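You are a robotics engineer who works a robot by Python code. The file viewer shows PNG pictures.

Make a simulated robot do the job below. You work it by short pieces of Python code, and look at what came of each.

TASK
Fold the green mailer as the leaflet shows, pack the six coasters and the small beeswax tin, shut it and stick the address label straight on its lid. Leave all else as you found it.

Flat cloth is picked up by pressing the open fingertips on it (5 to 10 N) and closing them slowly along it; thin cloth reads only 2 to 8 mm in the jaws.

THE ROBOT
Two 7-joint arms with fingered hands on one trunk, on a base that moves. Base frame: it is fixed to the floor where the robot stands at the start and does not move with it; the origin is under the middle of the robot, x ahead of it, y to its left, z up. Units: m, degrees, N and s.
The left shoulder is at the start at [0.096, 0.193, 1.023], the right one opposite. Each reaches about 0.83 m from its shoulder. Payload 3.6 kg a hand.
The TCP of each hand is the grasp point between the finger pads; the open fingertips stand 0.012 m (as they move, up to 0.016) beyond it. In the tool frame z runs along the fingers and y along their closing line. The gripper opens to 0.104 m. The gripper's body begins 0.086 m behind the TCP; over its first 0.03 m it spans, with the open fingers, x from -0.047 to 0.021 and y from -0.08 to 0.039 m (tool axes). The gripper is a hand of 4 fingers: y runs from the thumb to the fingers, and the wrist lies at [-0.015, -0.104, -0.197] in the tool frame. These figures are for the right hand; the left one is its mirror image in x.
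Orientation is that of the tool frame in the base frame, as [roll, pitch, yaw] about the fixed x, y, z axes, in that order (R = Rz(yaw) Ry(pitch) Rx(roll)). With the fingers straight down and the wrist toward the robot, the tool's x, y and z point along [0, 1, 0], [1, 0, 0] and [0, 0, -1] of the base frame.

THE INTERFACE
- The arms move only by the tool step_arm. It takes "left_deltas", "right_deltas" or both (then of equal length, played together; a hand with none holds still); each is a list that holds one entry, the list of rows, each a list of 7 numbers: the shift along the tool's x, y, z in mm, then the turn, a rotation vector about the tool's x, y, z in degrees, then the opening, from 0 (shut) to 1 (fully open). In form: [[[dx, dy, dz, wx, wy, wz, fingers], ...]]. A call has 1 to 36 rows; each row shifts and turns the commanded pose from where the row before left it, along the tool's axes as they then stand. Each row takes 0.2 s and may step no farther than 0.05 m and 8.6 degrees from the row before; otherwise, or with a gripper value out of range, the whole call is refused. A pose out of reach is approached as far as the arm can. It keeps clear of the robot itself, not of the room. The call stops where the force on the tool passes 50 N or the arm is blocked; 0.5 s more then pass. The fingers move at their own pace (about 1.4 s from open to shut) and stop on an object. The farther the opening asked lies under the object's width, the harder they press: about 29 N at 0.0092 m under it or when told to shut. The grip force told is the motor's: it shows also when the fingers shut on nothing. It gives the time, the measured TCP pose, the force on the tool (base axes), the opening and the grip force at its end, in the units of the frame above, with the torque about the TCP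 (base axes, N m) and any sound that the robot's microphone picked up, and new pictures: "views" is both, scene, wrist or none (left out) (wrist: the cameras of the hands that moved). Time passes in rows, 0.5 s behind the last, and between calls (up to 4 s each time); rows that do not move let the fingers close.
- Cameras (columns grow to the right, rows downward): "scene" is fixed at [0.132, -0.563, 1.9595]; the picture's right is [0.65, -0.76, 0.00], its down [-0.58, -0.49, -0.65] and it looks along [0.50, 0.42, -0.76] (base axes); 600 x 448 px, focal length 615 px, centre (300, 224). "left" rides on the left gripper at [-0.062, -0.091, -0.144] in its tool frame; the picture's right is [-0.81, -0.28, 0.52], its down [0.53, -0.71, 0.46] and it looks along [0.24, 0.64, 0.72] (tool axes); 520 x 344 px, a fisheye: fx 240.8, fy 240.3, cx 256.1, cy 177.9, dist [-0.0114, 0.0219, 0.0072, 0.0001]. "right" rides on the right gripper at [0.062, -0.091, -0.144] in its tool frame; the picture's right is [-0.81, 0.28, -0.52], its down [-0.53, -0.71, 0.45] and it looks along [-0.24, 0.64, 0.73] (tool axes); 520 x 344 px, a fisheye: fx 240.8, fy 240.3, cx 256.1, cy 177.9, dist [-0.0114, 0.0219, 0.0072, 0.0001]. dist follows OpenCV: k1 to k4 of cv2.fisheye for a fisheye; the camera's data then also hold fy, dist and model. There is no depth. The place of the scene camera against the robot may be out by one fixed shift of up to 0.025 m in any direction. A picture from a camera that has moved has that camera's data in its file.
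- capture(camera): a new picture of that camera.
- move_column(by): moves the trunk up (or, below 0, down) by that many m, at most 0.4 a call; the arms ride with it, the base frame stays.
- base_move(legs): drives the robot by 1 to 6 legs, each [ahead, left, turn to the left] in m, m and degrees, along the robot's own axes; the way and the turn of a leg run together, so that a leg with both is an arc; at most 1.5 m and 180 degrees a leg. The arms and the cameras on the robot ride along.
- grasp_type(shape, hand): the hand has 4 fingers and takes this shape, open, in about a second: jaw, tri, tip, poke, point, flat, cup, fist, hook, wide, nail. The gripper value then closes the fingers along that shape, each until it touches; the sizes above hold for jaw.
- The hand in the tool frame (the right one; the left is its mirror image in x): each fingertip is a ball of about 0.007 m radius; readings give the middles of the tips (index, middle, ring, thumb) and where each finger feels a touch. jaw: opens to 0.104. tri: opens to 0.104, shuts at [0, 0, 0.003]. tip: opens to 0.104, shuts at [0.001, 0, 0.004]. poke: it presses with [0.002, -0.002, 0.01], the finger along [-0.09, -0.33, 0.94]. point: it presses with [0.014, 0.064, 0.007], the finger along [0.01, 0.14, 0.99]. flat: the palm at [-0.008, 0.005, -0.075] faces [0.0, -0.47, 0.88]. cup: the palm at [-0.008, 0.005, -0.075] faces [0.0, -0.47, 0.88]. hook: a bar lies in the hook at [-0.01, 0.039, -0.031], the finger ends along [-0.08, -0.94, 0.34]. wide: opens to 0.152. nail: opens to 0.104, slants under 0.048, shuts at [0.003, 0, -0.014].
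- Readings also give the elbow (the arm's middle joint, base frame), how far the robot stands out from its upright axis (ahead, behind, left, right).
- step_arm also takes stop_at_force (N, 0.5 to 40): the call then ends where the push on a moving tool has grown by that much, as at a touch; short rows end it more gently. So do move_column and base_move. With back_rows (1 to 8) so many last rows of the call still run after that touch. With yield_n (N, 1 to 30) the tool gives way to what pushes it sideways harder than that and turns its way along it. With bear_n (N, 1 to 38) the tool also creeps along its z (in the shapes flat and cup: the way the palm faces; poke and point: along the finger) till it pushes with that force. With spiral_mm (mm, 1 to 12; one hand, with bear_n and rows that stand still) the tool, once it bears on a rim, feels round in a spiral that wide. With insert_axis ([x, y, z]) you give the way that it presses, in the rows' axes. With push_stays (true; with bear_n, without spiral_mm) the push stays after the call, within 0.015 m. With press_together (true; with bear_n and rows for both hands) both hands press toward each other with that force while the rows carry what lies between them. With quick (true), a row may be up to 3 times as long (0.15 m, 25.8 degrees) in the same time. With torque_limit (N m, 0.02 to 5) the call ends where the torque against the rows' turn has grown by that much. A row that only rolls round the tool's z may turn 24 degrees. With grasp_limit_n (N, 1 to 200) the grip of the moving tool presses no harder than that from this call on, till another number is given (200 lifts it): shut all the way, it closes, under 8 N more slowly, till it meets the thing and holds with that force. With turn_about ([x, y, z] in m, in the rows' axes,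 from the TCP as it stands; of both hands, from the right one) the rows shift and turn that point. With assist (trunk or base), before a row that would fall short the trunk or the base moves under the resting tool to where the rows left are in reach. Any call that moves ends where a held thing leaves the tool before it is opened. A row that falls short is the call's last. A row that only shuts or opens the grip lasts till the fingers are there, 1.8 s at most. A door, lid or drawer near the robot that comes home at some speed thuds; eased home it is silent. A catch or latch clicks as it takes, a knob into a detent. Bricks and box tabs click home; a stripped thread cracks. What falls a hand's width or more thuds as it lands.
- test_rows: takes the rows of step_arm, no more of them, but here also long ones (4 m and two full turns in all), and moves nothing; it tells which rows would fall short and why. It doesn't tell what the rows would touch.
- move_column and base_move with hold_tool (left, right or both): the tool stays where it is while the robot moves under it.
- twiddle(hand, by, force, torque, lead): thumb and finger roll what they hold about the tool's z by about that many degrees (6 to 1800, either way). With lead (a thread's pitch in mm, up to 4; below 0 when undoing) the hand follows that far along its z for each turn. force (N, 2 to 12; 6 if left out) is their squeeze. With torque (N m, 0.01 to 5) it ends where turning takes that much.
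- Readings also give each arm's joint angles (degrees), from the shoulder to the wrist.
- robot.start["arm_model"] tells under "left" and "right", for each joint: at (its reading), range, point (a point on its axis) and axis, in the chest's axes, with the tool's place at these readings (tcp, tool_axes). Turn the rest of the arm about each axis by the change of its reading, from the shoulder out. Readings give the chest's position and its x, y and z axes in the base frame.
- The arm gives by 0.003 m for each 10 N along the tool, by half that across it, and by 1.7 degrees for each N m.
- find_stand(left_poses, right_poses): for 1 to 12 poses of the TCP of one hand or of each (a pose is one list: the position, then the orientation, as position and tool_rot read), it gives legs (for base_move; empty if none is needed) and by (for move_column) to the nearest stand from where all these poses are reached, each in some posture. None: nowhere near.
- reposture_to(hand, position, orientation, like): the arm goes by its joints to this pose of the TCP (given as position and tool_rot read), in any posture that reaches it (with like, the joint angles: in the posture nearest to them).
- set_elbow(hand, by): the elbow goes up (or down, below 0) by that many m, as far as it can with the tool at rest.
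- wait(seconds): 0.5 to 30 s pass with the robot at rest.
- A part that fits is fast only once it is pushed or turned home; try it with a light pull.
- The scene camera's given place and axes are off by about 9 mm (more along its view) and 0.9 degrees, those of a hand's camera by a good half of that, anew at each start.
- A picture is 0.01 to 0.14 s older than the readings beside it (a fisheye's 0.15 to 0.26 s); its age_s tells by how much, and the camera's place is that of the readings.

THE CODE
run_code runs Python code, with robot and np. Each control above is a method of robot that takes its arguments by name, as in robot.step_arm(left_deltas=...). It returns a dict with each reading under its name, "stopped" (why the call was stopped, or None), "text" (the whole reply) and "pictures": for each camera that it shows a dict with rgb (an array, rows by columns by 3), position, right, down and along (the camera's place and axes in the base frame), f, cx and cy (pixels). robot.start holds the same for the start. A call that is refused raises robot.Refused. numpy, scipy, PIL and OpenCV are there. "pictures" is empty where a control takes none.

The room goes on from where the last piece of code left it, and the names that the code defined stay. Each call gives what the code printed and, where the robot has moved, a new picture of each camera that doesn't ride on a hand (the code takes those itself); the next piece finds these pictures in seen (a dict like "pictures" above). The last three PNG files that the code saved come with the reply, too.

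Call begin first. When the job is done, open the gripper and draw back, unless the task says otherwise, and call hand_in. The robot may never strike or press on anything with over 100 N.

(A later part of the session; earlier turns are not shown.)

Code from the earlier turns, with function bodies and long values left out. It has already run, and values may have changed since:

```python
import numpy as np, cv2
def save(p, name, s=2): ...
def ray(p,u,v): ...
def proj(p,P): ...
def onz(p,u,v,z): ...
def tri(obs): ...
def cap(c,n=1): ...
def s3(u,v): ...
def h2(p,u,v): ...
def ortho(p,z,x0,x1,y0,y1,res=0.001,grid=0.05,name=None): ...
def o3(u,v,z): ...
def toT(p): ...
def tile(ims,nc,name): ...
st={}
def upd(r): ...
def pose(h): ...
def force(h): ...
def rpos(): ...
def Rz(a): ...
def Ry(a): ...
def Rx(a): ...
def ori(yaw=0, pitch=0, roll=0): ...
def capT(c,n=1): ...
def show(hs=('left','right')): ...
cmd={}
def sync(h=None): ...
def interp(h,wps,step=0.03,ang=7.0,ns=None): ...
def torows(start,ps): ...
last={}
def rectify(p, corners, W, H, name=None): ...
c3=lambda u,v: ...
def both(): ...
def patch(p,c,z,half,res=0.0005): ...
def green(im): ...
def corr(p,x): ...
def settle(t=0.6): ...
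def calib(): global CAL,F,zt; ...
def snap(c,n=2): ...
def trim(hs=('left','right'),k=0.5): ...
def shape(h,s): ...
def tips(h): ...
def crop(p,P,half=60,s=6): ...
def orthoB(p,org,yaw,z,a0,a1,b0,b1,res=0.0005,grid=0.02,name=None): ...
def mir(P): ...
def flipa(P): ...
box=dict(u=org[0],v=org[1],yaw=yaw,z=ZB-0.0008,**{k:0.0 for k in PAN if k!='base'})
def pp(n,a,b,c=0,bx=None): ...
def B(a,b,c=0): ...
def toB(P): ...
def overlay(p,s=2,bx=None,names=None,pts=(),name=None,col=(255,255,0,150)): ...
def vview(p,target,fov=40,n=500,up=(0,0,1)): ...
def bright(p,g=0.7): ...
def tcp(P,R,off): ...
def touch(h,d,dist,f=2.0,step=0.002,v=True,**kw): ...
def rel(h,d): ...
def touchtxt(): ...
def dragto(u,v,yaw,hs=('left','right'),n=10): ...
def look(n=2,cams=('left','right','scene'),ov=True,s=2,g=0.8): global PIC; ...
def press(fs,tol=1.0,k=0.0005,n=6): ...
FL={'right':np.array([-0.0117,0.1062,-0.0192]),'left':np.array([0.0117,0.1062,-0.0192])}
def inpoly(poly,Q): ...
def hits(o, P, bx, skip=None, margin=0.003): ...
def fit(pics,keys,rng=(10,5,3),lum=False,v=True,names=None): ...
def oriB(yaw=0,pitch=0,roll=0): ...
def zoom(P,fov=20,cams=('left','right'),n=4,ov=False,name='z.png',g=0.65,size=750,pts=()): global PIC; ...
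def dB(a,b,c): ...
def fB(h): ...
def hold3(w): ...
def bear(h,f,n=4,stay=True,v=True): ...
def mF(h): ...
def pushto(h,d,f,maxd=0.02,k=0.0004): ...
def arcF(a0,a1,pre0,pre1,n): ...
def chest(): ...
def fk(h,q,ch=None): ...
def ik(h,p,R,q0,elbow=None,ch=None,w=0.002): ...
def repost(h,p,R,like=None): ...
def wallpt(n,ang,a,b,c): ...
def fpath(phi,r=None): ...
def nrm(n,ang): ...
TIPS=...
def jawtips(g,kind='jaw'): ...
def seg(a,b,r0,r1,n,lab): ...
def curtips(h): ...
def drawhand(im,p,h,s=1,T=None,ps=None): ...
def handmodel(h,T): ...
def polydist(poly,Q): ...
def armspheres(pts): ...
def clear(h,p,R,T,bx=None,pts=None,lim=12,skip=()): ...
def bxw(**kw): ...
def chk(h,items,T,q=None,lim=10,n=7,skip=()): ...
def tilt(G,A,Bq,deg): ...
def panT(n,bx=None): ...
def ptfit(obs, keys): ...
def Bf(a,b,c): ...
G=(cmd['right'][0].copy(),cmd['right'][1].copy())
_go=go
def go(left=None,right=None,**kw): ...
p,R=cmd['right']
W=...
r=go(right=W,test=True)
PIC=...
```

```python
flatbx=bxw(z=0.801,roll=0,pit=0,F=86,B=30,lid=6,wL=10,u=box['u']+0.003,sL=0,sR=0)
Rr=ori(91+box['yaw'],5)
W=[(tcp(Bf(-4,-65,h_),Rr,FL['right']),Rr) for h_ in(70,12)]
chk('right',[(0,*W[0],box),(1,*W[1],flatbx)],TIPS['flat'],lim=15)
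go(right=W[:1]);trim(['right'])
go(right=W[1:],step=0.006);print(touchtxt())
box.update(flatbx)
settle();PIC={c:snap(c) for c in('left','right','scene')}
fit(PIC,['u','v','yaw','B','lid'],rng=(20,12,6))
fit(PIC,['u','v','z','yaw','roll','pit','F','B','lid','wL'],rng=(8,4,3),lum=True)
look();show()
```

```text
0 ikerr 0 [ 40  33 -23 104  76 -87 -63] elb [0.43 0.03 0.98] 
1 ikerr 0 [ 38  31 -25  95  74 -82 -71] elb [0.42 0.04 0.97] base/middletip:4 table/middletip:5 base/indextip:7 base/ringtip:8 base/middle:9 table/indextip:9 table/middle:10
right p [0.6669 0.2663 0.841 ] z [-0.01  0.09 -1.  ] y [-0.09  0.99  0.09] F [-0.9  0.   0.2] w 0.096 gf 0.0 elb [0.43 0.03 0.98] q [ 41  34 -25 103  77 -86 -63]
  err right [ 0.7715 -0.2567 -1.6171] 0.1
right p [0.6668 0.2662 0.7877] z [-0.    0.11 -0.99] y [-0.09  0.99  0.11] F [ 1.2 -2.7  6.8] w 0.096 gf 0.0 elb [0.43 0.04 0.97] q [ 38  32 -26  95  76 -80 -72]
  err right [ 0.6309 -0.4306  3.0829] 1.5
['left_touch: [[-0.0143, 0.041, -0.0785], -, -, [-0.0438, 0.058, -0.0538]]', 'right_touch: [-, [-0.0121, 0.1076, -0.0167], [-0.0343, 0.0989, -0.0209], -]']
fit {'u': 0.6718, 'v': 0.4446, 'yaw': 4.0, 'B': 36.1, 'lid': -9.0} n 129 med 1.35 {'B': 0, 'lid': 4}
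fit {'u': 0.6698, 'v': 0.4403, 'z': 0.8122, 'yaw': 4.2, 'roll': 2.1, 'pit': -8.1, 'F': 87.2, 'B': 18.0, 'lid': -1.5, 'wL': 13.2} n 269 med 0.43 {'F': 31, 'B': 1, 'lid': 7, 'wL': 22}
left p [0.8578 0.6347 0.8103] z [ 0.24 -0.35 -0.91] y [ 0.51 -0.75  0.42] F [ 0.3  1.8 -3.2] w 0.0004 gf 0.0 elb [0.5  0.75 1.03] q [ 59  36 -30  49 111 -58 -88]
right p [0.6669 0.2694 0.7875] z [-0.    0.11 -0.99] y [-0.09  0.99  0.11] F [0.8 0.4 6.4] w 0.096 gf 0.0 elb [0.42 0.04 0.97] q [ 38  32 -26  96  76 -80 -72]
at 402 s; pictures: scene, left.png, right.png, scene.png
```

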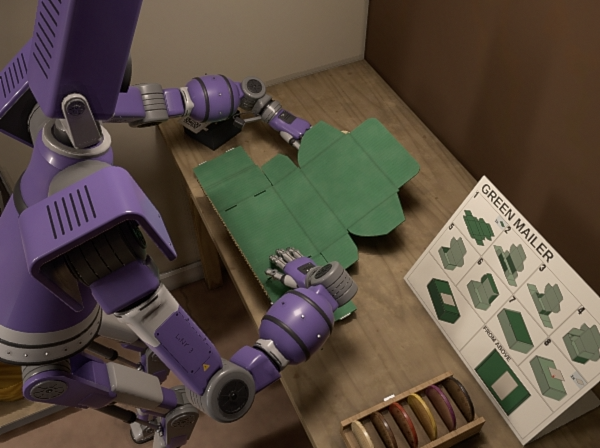

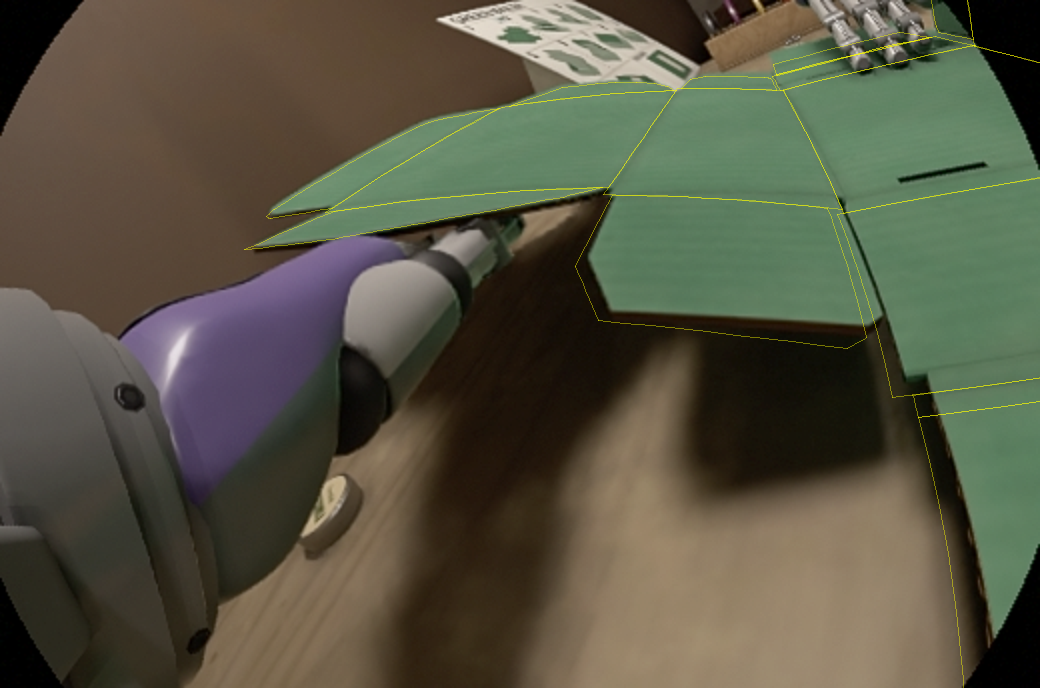

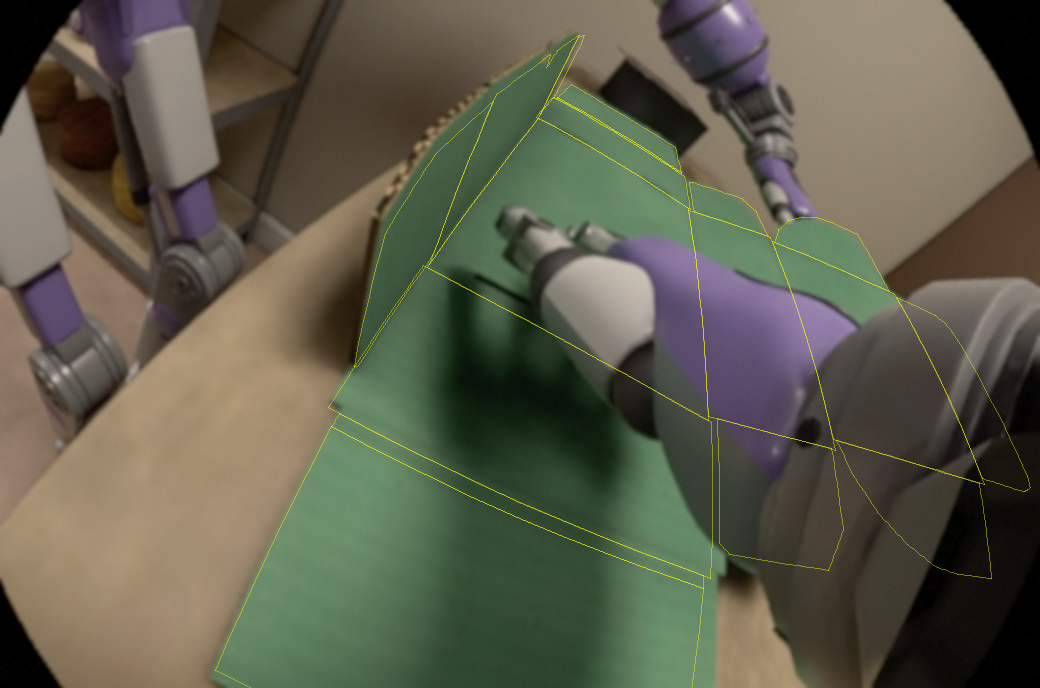

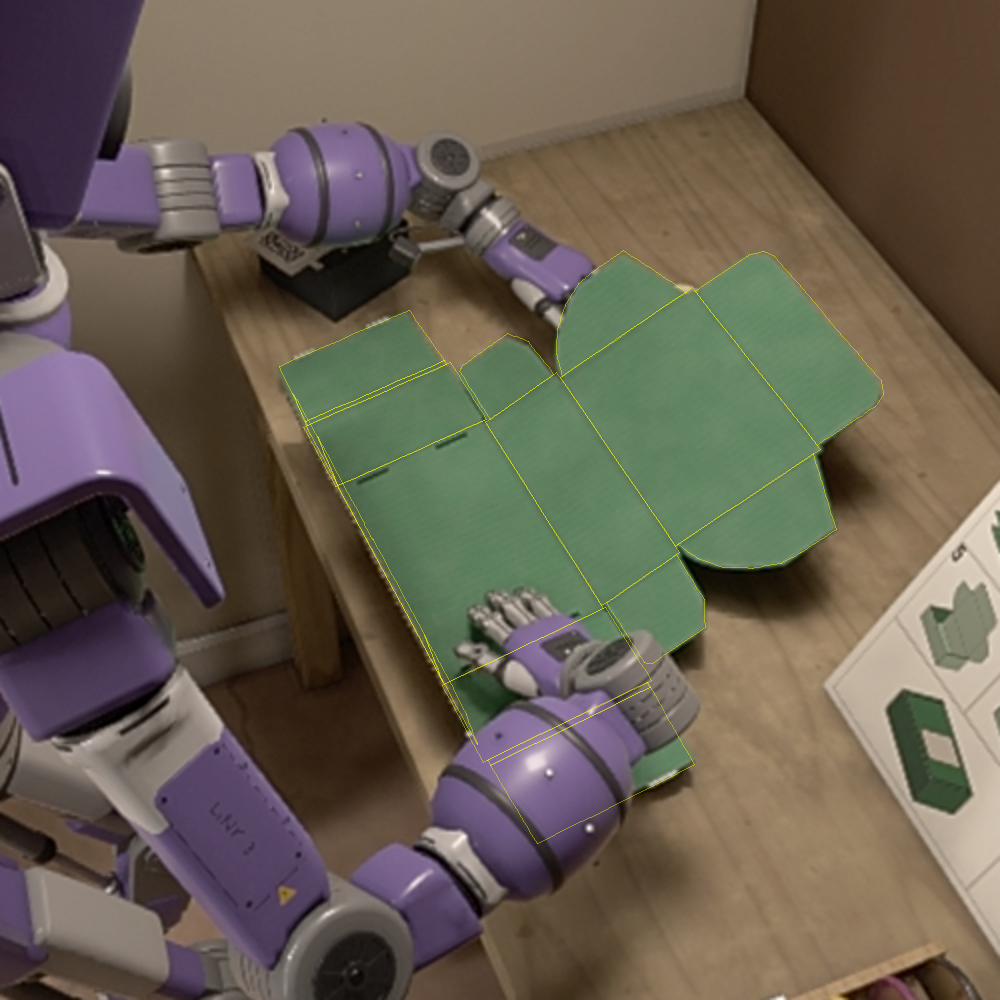

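```python
go(right=rel('right',[0,0,-0.007]),step=0.003,v=False)
bear('right',18,n=6);print(touchtxt(),st['right_fingertips'])
box.update(z=0.802,roll=0,pit=-1,B=32,lid=-1,wL=14)
settle();PIC={c:snap(c) for c in('left','right','scene')}
fit(PIC,['u','v','z','yaw','roll','pit','F','B','lid','wL'],rng=(12,8,4,3),lum=True)
show();print(touchtxt())
def inpanel(n,P):
    T=panT(n);return (np.asarray(P)-T[:3,3])@T[:3,:3]*1000
print(inpanel('wL',tips('left')).round(0))
look(cams=('left','scene'));
```

```text
bear right [ 1.1  2.9 13.1] None [ -14.6 -174.6  -39.8]
['left_touch: [-, -, -, [-0.0467, 0.056, -0.0522]]', 'right_touch: [[0.0123, 0.0953, -0.0189], [-0.0109, 0.1083, -0.0174], [-0.0325, 0.097, -0.019], -]'] [[0.0126, 0.0964, -0.026], [-0.0115, 0.1083, -0.0217], [-0.0323, 0.0973, -0.0239], [0.0417, 0.057, -0.0472]]
fit {'u': 0.6697, 'v': 0.436, 'z': 0.7994, 'yaw': 4.5, 'roll': 0.5, 'pit': -0.6, 'F': 86.1, 'B': 36.1, 'lid': 1.1, 'wL': 12.8} n 304 med 0.55 {'F': 43, 'B': 0, 'lid': 4, 'wL': 22}
left p [0.8578 0.6349 0.8105] z [ 0.24 -0.35 -0.91] y [ 0.51 -0.75  0.42] F [ 0.9 -0.1 -3. ] w 0.0004 gf 0.0 elb [0.5  0.75 1.03] q [ 59  36 -30  49 111 -58 -88]
right p [0.6692 0.264  0.7716] z [-0.    0.14 -0.99] y [-0.09  0.99  0.14] F [-0.8  3.7 15.8] w 0.0 gf 0.1 elb [0.42 0.04 0.97] q [ 37  31 -26  91  77 -79 -76]
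['left_touch: [-, -, -, [-0.0467, 0.056, -0.0522]]', 'right_touch: [[0.0123, 0.0953, -0.0189], [-0.0109, 0.1083, -0.0174], [-0.0325, 0.097, -0.019], -]']
[[241. 103. -39.]
 [261. 100. -52.]
 [274. 118. -63.]
 [207. 134.  -9.]]
at 407 s; pictures: scene, left.png, scene.png
```

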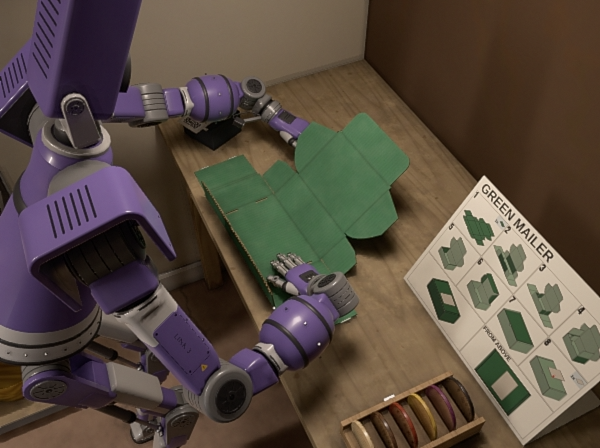

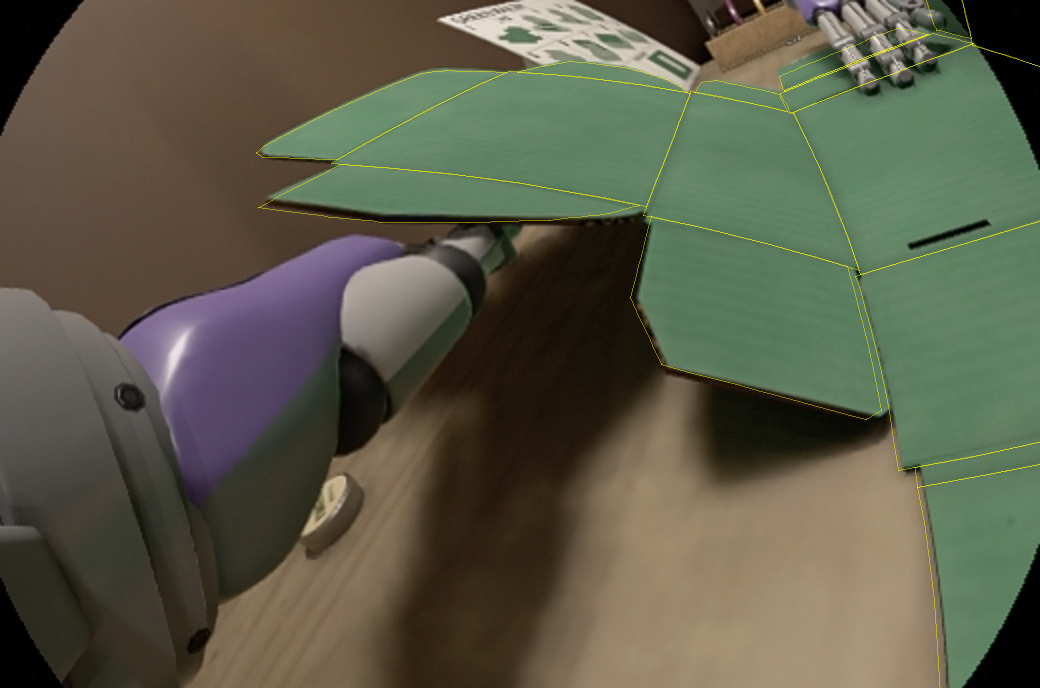

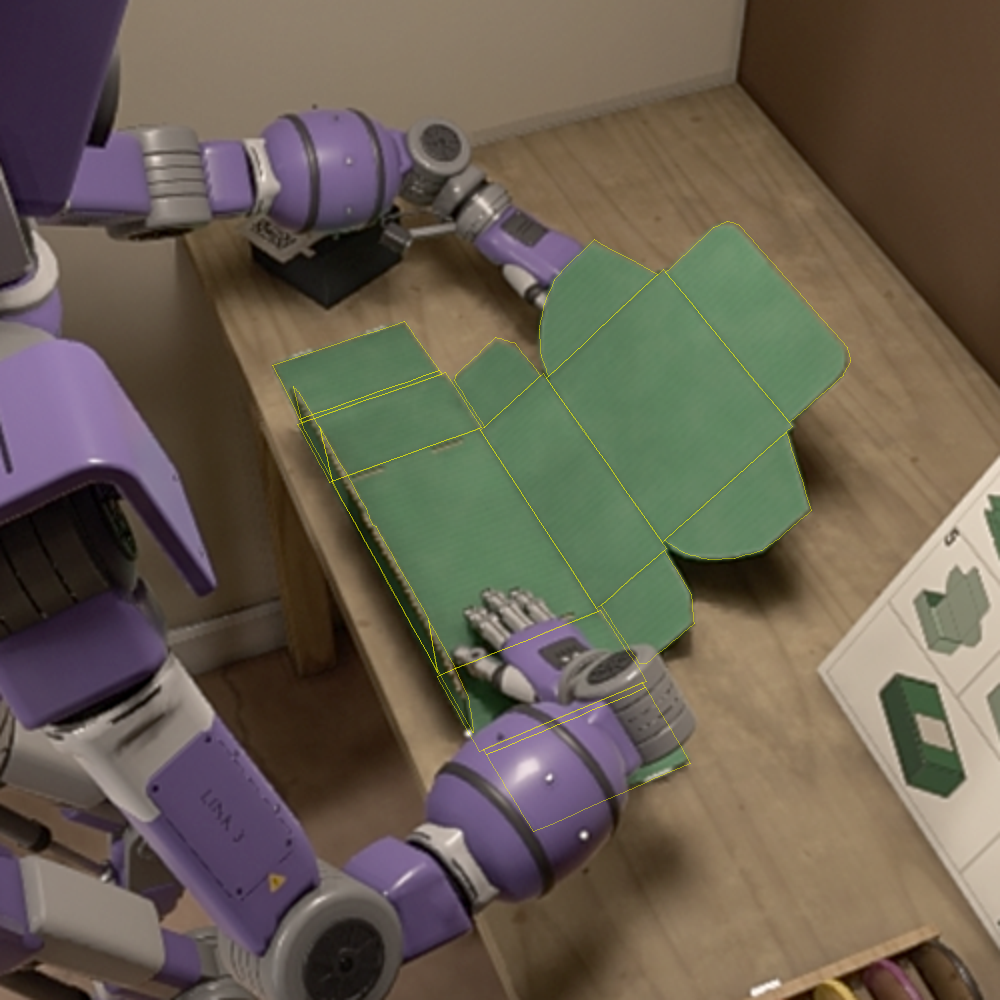

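```python
box.update(z=0.801,roll=0,pit=0)
TFL=np.array([-0.040,0.056,-0.0473])
print(inpanel('lid',tips('left')[3]))
def bpath(phi):
    R=oriB(np.interp(phi,[36,90,130],[-60.5,-74,-82]),np.interp(phi,[36,90,130],[25,15,5]))
    bx=bxw(B=phi,lid=np.interp(phi,[36,60],[1,5]),wL=11)
    return tcp(pp('wL',np.interp(phi,[36,60],[207,220]),134,-9,bx),R,TFL),R,bx
chk('left',[(a,*bpath(a)) for a in(36,50,65,80,95,110,125)],TIPS['flat'],lim=12)
print(clear('right',*pose('right'),curtips('right'),bxw(B=125,lid=6),lim=20,skip=('base','table','sR')))
go(left=[bpath(a)[:2] for a in np.linspace(36,125,16)],test=True);
```

```text
[206.6889 137.52    -1.7848]
36 ikerr 0 [ 59  36 -30  49 111 -58 -88] elb [0.5  0.75 1.03] wL/thumb:-4 wL/thumbtip:0 wL/thenar:6 wL/palm:8 wL/index:9
50 ikerr 0 [ 58  42 -32  61 109 -59 -80] elb [0.48 0.77 1.04] wL/thumb:-5 wL/thenar:0 wL/thumbtip:0 wL/palm:10 wL/index:12
65 ikerr 0 [ 56  48 -33  72 108 -61 -73] elb [0.47 0.8  1.05] wL/thumb:-5 wL/thenar:-3 wL/thumbtip:0
80 ikerr 0 [ 53  53 -33  81 108 -61 -69] elb [0.45 0.82 1.06] wL/thumb:-2 wL/thenar:0 wL/thumbtip:0
95 ikerr 0 [ 50  58 -33  90 107 -61 -67] elb [0.43 0.83 1.08] wL/thumb:0 wL/thumbtip:0 wL/thenar:5
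110 ikerr 0 [ 46  63 -34  97 106 -60 -65] elb [0.41 0.85 1.09] wL/thumbtip:0 wL/thumb:2 wL/thenar:11
125 ikerr 0 [ 43  66 -36 102 103 -59 -64] elb [0.4  0.85 1.1 ] wL/thumbtip:0 wL/thumb:3 lid/indextip:10
[(6, 'eBR', 'palm'), (11, 'eFR', 'thumbtip'), (12, 'F', 'thumbtip'), (12, 'eFR', 'thumb'), (15, 'eBR', 'ring'), (16, 'F', 'thumb'), (19, 'eFR', 'thenar')]
every row is in reach
left fingertips at the last pose, as now bent (base frame): [[0.85, 0.205, 0.897], [0.868, 0.189, 0.896], [0.891, 0.193, 0.9], [0.828, 0.251, 0.92]]
at 407 s; pictures: scene
```

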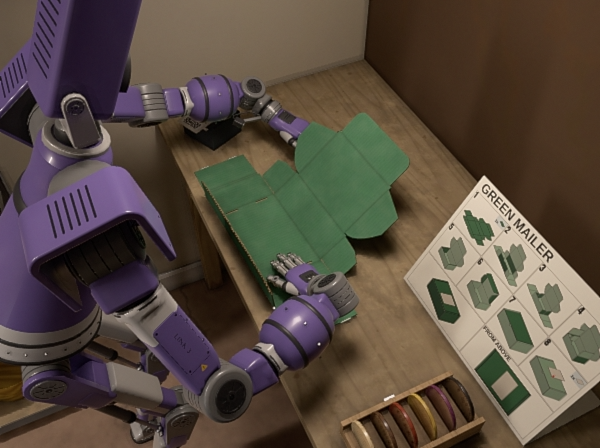

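```python
cur=36
for a in [65,95]:
    go(left=hold3([bpath(x)[:2] for x in np.linspace(cur,a,8)[1:]]));cur=a
    print(a,mF('left').round(1),fB('right'),touchtxt()[0])
box.update(B=95,lid=5,wL=11)
settle();PIC={c:snap(c) for c in('left','right','scene')}
fit(PIC,['u','v','yaw','B','lid','wL'],rng=(14,8,4,3),lum=True)
look();
```

```text
left p [0.8122 0.6338 0.8697] z [ 0.15 -0.3  -0.94] y [ 0.43 -0.84  0.33] F [ 2.3  0.6 -1.3] w 0.0004 gf 0.2 elb [0.47 0.8  1.05] q [ 56  48 -32  72 108 -61 -73]
  err left [-1.5836  1.4828  0.9242] 0.3
65 [ 1.5  0.1 -0.9] [ 1.   4.8 18. ] left_touch: [-, -, -, [-0.0494, 0.0566, -0.053]]
left p [0.7429 0.6303 0.8853] z [ 0.08 -0.23 -0.97] y [ 0.33 -0.91  0.24] F [ 1.1  1.  -0.4] w 0.0004 gf 0.1 elb [0.42 0.83 1.08] q [ 49  58 -33  90 108 -62 -67]
  err left [-1.704   0.6439  0.0756] 0.4
95 [1.5 0.3 1.2] [ 0.2  5.3 18.3] left_touch: [-, -, -, [-0.0417, 0.055, -0.0446]]
fit {'u': 0.6678, 'v': 0.4353, 'yaw': 4.8, 'B': 94.8, 'lid': 3.4, 'wL': 8.7} n 483 med 0.64 {'B': 51, 'lid': 38, 'wL': 32}
at 413 s; pictures: scene, left.png, right.png, scene.png
```

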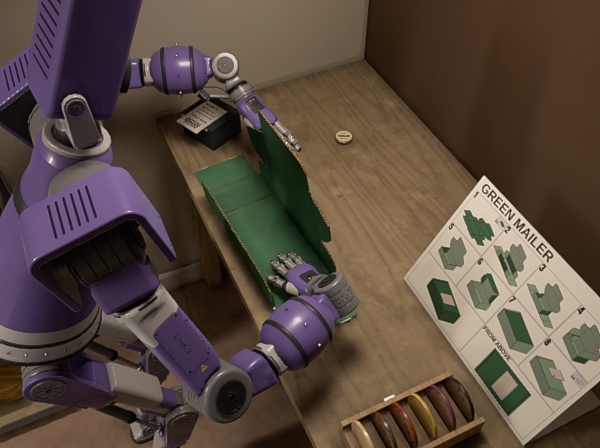

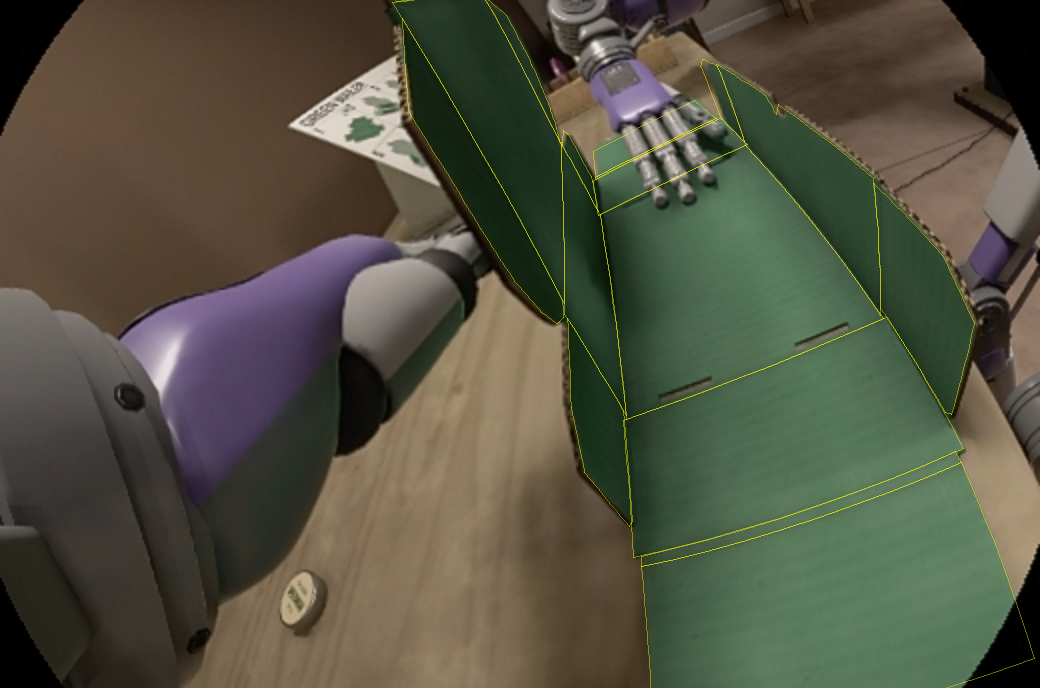

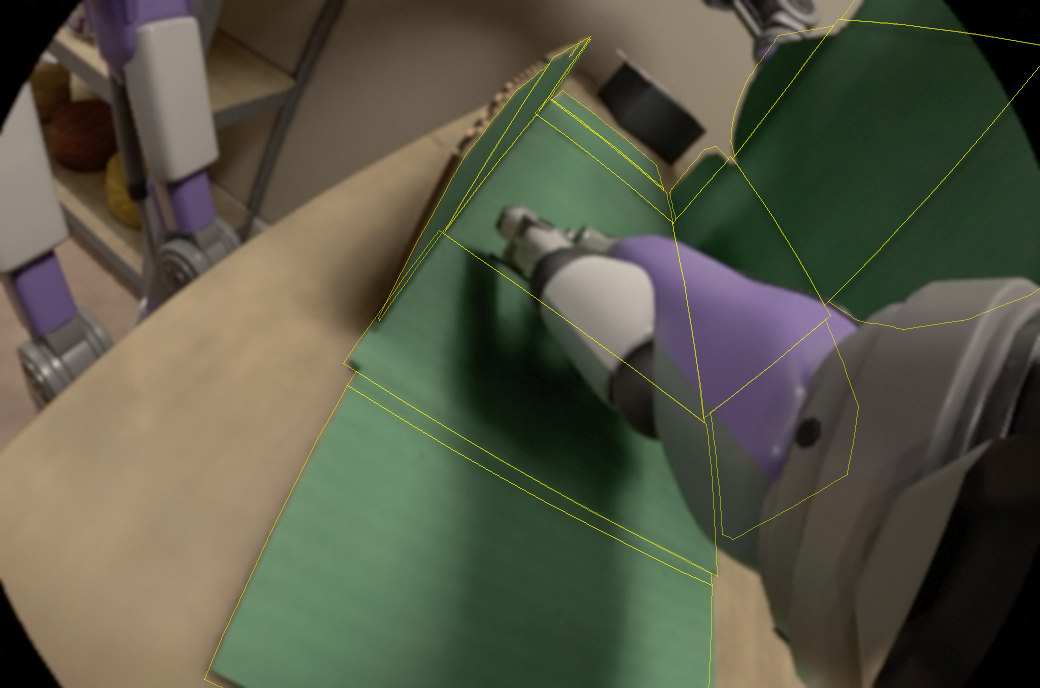

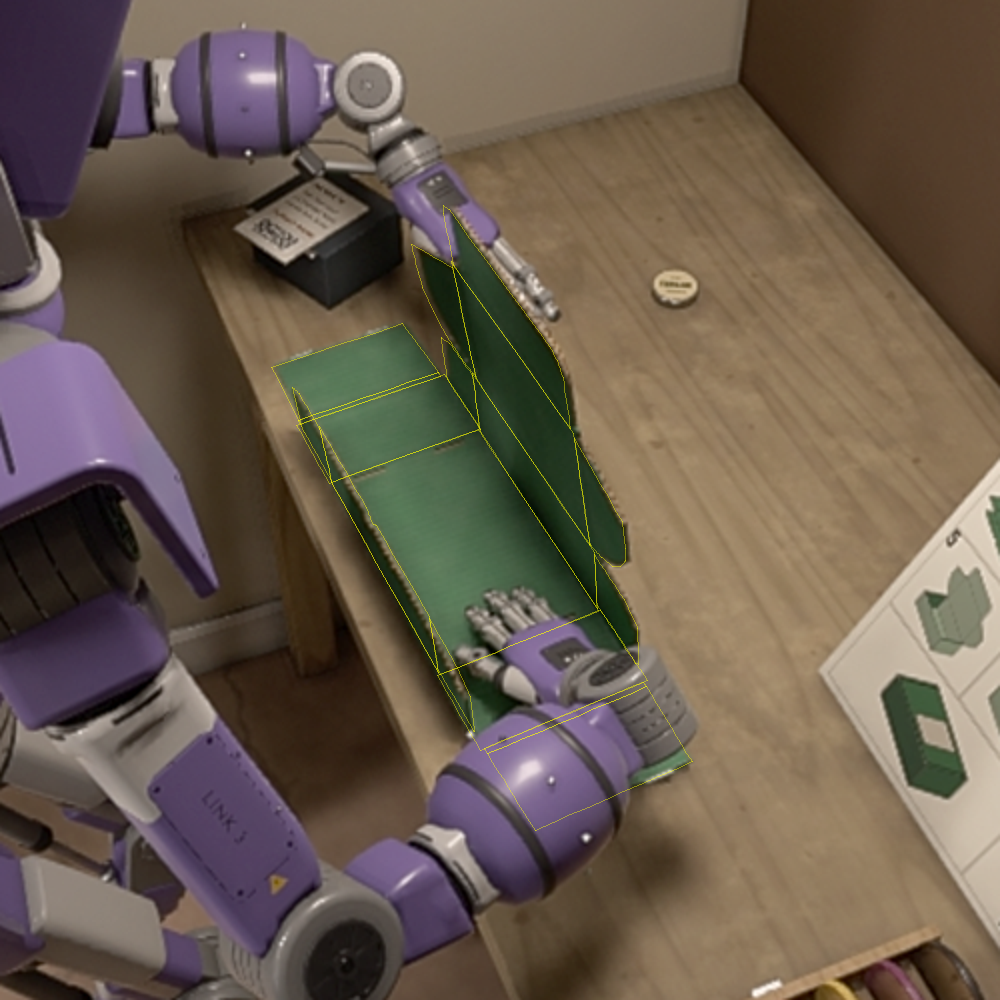

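```python
def foldB(a,n=6):
    global cur
    go(left=hold3([bpath(x)[:2] for x in np.linspace(cur,a,n+1)[1:]]),v=False);cur=a
    print(a,mF('left').round(1),fB('right'),touchtxt()[0])
foldB(122)
box.update(B=122)
settle();PIC={c:snap(c) for c in('left','right','scene')}
fit(PIC,['u','v','yaw','B','lid','wL'],rng=(10,6,3),lum=True)
overlay(bright(PIC['left']),name='l1.png')
foldB(72,10)
box.update(B=86,lid=0,wL=0)
settle();PIC={c:snap(c) for c in('left','right','scene')}
fit(PIC,['u','v','yaw','B','lid','wL'],rng=(14,8,4,3),lum=True)
look(cams=('left','scene'));
```

```text
122 [1.  0.2 0.2] [ 0.6  5.3 17.8] left_touch: [-, -, -, [-0.0422, 0.0599, -0.0393]]
fit {'u': 0.6676, 'v': 0.4368, 'yaw': 4.8, 'B': 122.8, 'lid': 3.6, 'wL': 7.2} n 531 med 0.65 {'B': 59, 'lid': 30, 'wL': 23}
72 [0.3 0.1 0.1] [-0.3  5.5 17.3] right_touch: [-, [-0.0117, 0.1054, -0.0162], -, -]
fit {'u': 0.6687, 'v': 0.4343, 'yaw': 4.7, 'B': 83.2, 'lid': -0.4, 'wL': 2.7} n 422 med 0.45 {'B': 37, 'lid': 35, 'wL': 20}
at 419 s; pictures: scene, l1.png, left.png, scene.png
```

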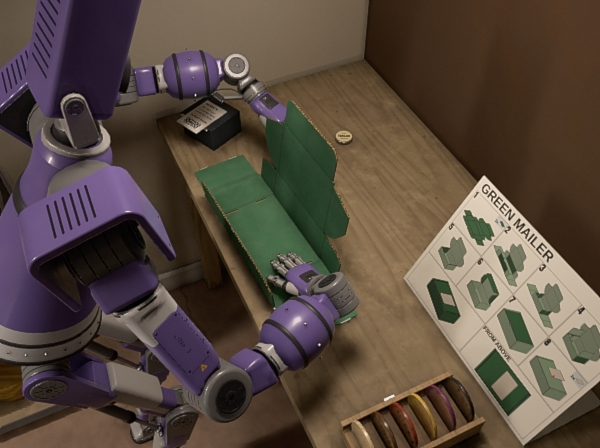

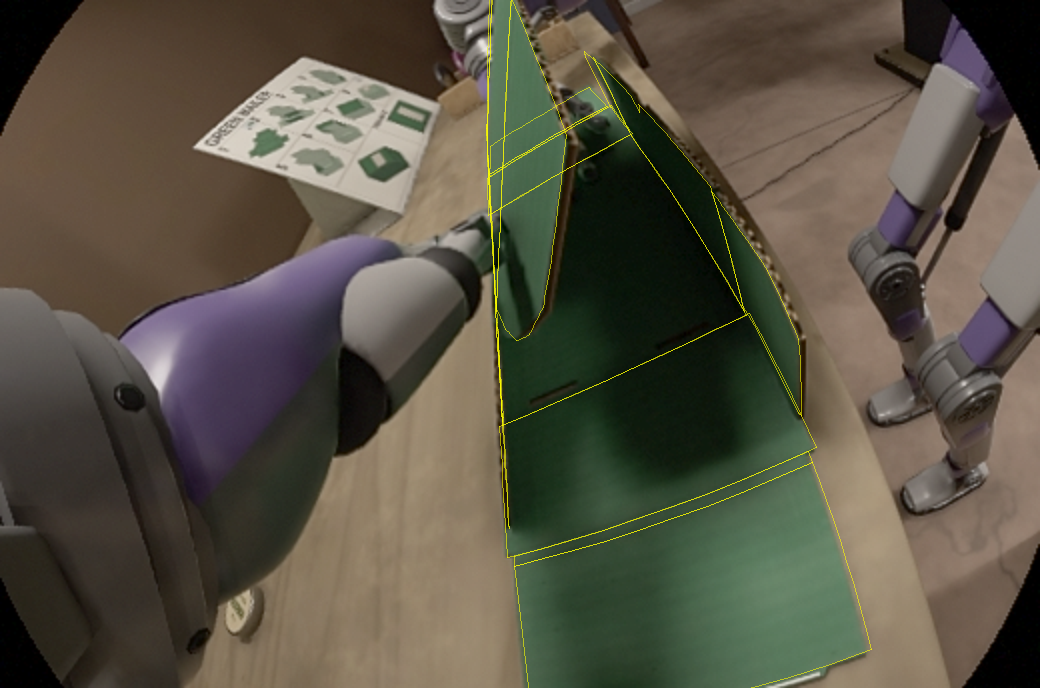

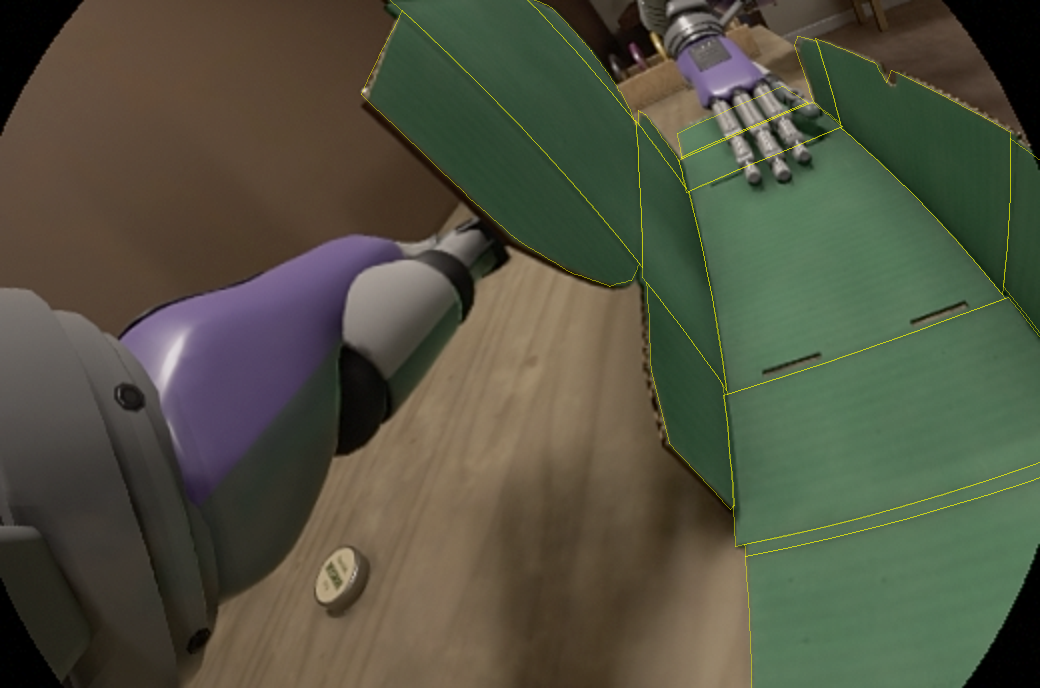

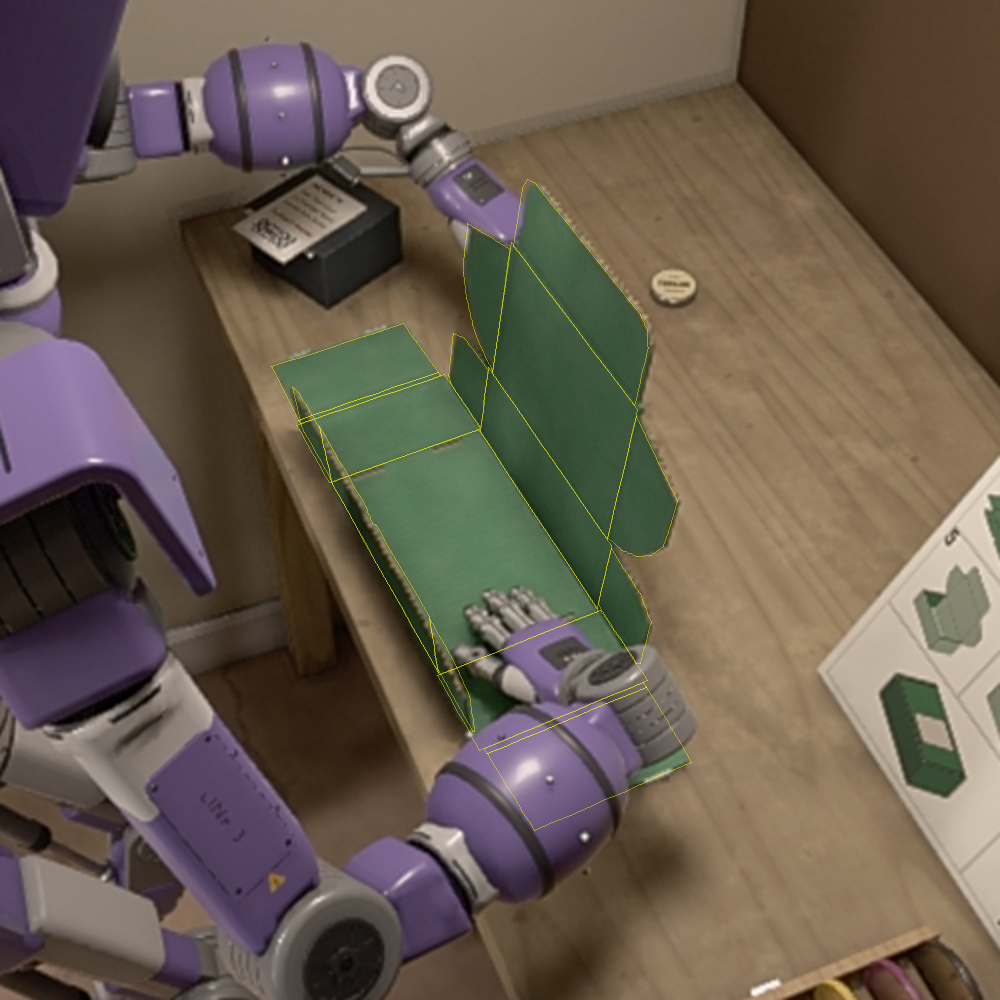

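```python
foldB(126.5,12);foldB(74,12)
box.update(B=87)
settle();PIC={c:snap(c) for c in('left','right','scene')}
fit(PIC,['u','v','yaw','B','lid','wL','F'],rng=(10,6,4,3),lum=True)
```

```text
126.5 [0.9 0.1 0.8] [ 0.1  5.7 17.5] left_touch: [-, -, -, [-0.0486, 0.059, -0.0397]]
74 [ 0.4  0.1 -0.1] [-0.4  5.4 17.8] right_touch: [-, [-0.0111, 0.1064, -0.0161], -, -]
fit {'u': 0.6672, 'v': 0.4361, 'yaw': 4.5, 'B': 95.1, 'lid': -16.7, 'wL': -6.8, 'F': 87.6} n 396 med 0.57 {'B': 52, 'lid': 15, 'wL': 13, 'F': 58}
at 426 s; pictures: scene
```

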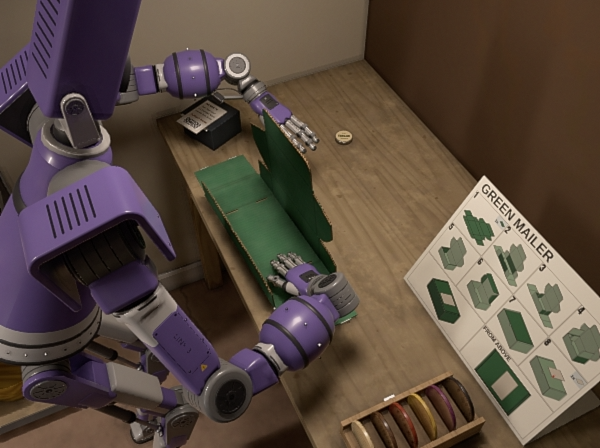

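```python
box.update(B=94,lid=0,wL=0)
settle();PIC={c:snap(c) for c in('left','right','scene')}
fit(PIC,['u','v','yaw','B','lid','wL','F'],rng=(10,6,4,3),lum=True)
look();
```

```text
fit {'u': 0.667, 'v': 0.4348, 'yaw': 4.5, 'B': 94.4, 'lid': 0.7, 'wL': 3.5, 'F': 87.9} n 462 med 0.56 {'B': 50, 'lid': 38, 'wL': 30, 'F': 57}
at 428 s; pictures: scene, left.png, right.png, scene.png
```

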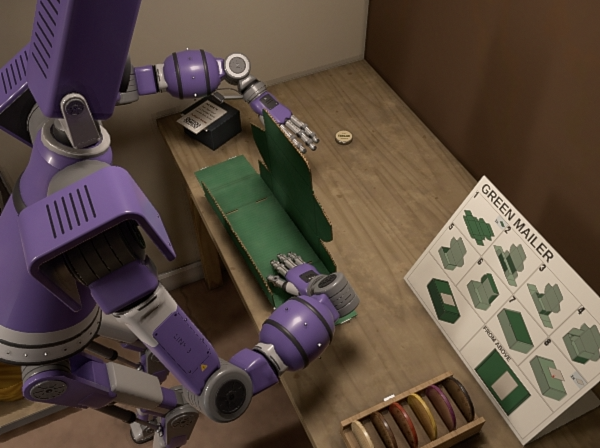

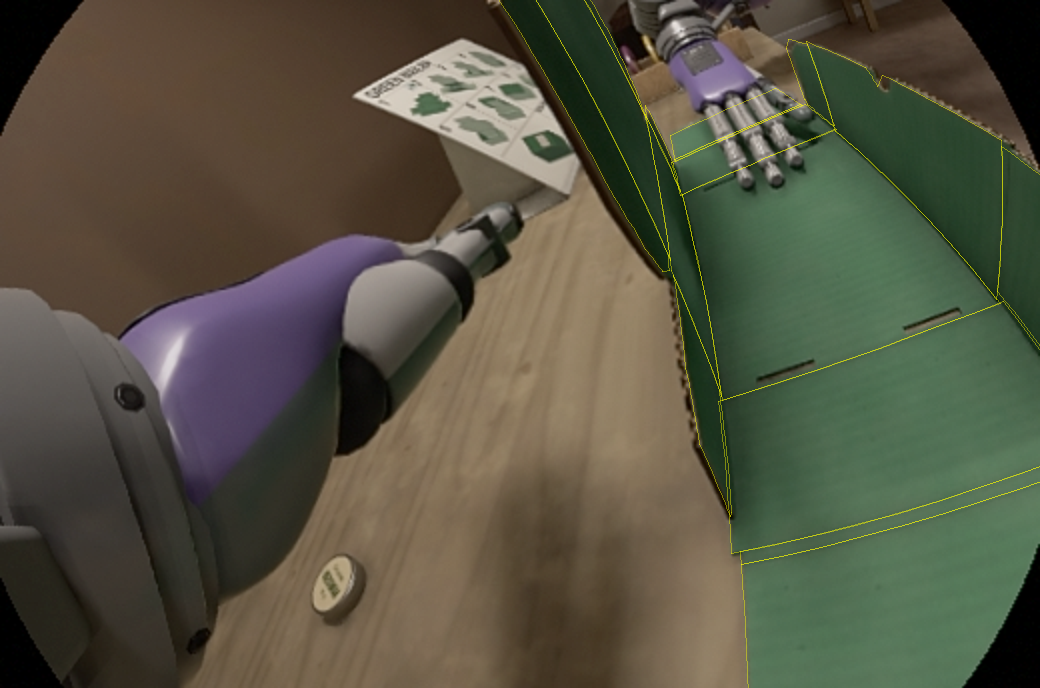

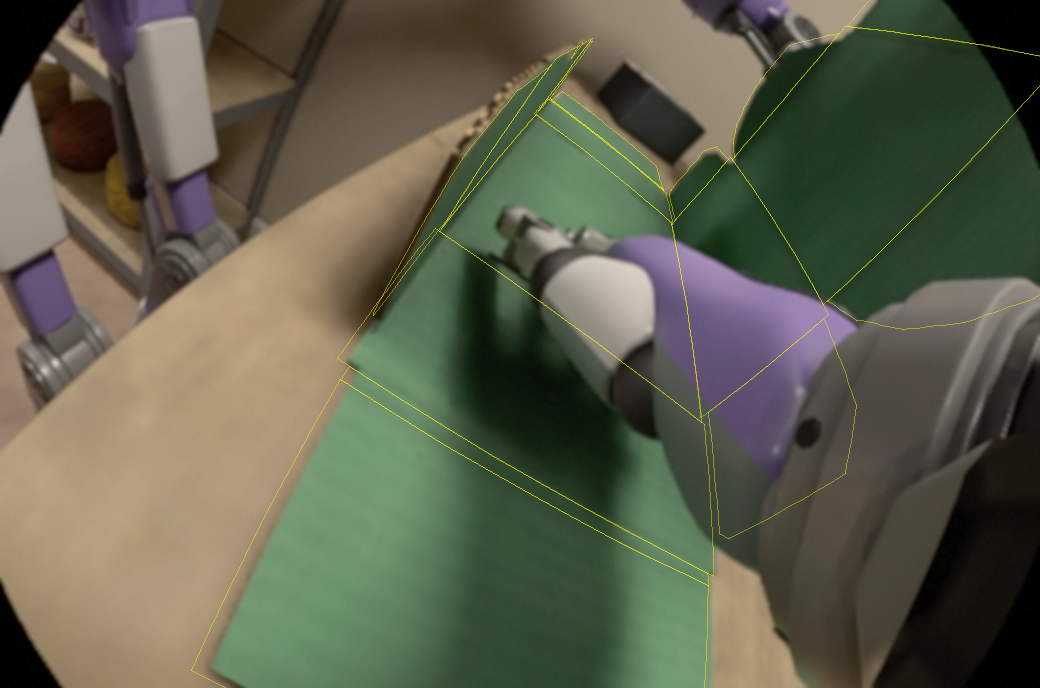

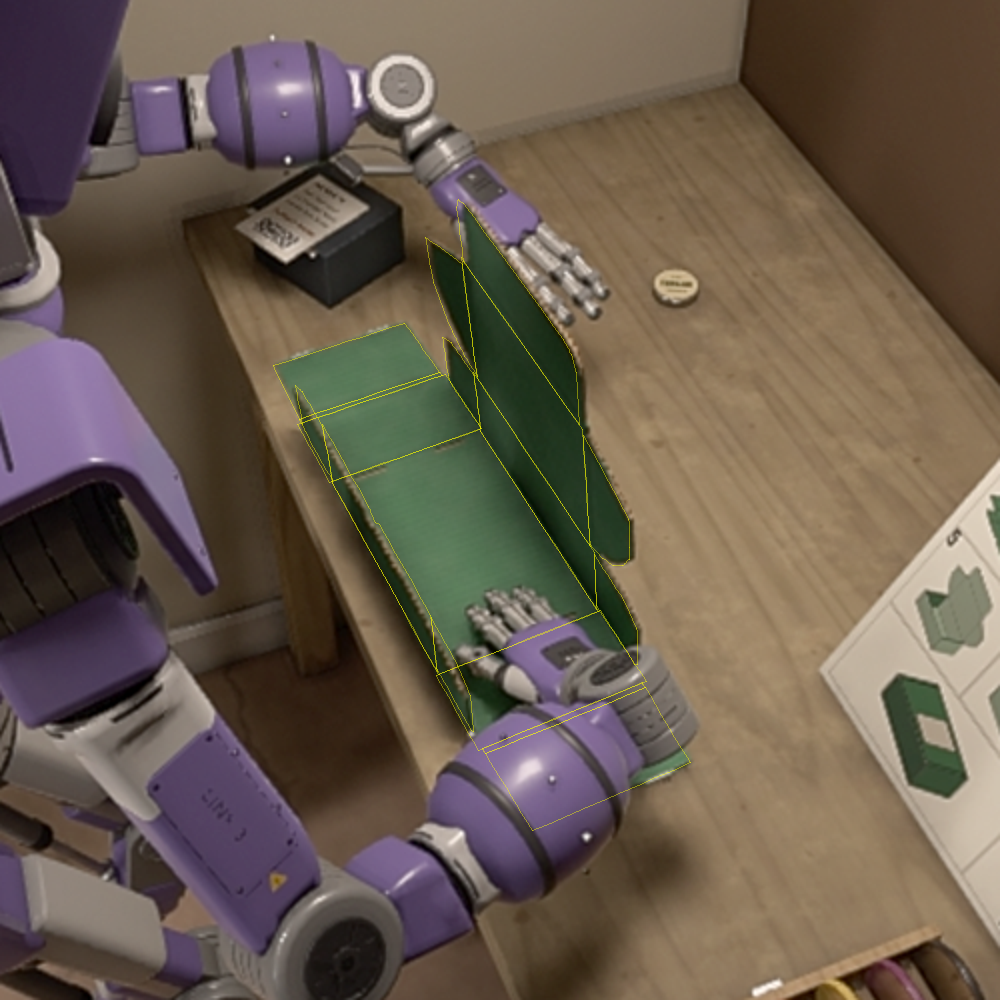

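```python
def backpath(phi):
    R=oriB(-50,np.interp(phi,[50,100],[0,10]));bx=bxw(B=phi,lid=np.interp(phi,[55,94],[-4,0]))
    return tcp(pp('lid',225,80,8.5,bx),R,FL['left']),R,bx
p,R=cmd['left']
Rm=oriB(-62,10)
W=[(p+dB(10,105,25),R),(tcp(B(130,240,160),Rm,FL['left']),Rm),(tcp(B(30,225,160),Rm,FL['left']),Rm),backpath(106)[:2]]
def dense(h,W,step=0.025):
    return [(k,p,R,box) for k,(p,R,g) in enumerate(interp(h,W,step,10)[0])]
def chkpath(h,W,T=None,bx=None,lim=10,skip=(),step=0.02):
    T=curtips(h) if T is None else T;q=np.array(st[h+'_joint angles']);best={};ev=[]
    for k,p,R,_ in dense(h,W,step):
        q,e,pts=ik(h,p,R,q,w=0.02);ev.append((e,pts[3][1]))
        for c,a,b in clear(h,p,R,T,bx or box,pts,lim,skip):
            if (a,b) not in best or c<best[a,b][0]: best[a,b]=(c,k)
    print('n',len(ev),'ikerr %.0f'%max(e for e,_ in ev),'elb v %.2f..%.2f'%(min(v for _,v in ev),max(v for _,v in ev)),q.round().astype(int),sorted([(c,k,a+'/'+b) for (a,b),(c,k) in best.items()])[:8])
chkpath('left',W)
chk('left',[(a,*backpath(a)) for a in(94,75,55)],TIPS['flat'],lim=12)
go(left=W,test=True);
```

```text
n 26 ikerr 0 elb v 0.81..0.89 [-21 111  -3 138 159  16 -83] [(9, 20, 'wL/ringtip')]
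94 ikerr 0 [  9  46   6 134  64 -67 -18] elb [0.3  0.8  1.01] lid/ringtip:-7 lid/ring:-4 wL/ring:-3 lid/middletip:0 wL/ringtip:2 lid/middle:5
75 ikerr 0 [ 26  45  -3 124  63 -74 -17] elb [0.36 0.79 1.01] lid/ringtip:-7 lid/ring:-1 lid/middletip:0 wL/ring:0 wL/ringtip:2 lid/middle:6
55 ikerr 0 [ 38  41 -11 112  60 -78 -20] elb [0.42 0.78 1.  ] lid/ringtip:-4 lid/middletip:0 lid/ring:3 wL/ringtip:3 wL/ring:4 lid/middle:7
every row is in reach
left fingertips at the last pose, as now bent (base frame): [[0.813, 0.191, 0.942], [0.838, 0.187, 0.942], [0.856, 0.202, 0.946], [0.772, 0.219, 0.961]]
at 428 s; pictures: scene
```

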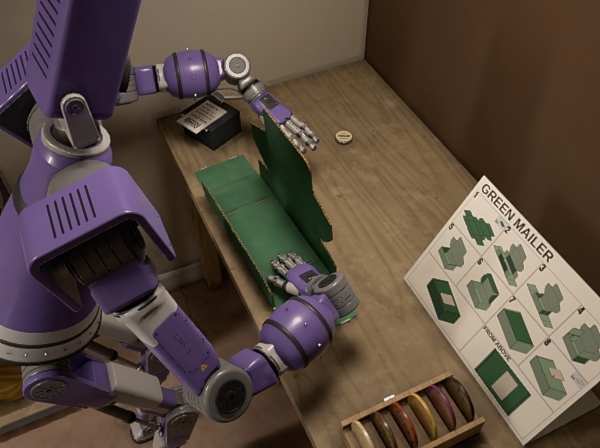

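```python
go(left=W);trim(['left'])
cur=106
def pushback(a,n=6):
    global cur
    go(left=hold3([backpath(x)[:2] for x in np.linspace(cur,a,n+1)[1:]]),v=False);cur=a
    print(a,mF('left').round(1),fB('right'),touchtxt()[0])
pushback(64,10)
box.update(B=62,lid=-4,wL=0)
settle();PIC={c:snap(c) for c in('left','right','scene')}
fit(PIC,['u','v','yaw','B','lid'],rng=(10,6,4,3),lum=True)
pushback(104,10)
box.update(B=91,lid=0,wL=2)
settle();PIC={c:snap(c) for c in('left','right','scene')}
fit(PIC,['u','v','yaw','B','lid','wL','F'],rng=(14,8,4,3),lum=True)
look(cams=('scene',));
```

```text
left p [0.6072 0.5823 0.9066] z [ 0.13 -0.12 -0.98] y [ 0.69 -0.7   0.18] F [-0.3 -0.  -0.6] w 0.0004 gf 0.0 elb [0.46 0.84 1.32] q [-23 122  -7 138 134  23 -53]
  err left [-0.9222  1.6248  2.0647] 0.3
64 [-0.2  0.1  0.1] [-0.2  1.8 17.6] left_touch: [-, -, [0.0373, 0.1009, -0.0184], -]
fit {'u': 0.6677, 'v': 0.4343, 'yaw': 4.5, 'B': 61.6, 'lid': -2.9} n 362 med 0.5 {'B': 5, 'lid': 4}
104 [-0.5 -0.2 -0. ] [-0.9  1.2 17.9] right_touch: [-, [-0.0104, 0.1055, -0.0164], -, -]
fit {'u': 0.6678, 'v': 0.4334, 'yaw': 4.8, 'B': 71.1, 'lid': 20.2, 'wL': 11.5, 'F': 86.6} n 298 med 0.76 {'B': 2, 'lid': 2, 'wL': 1, 'F': 60}
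at 440 s; pictures: scene, scene.png
```

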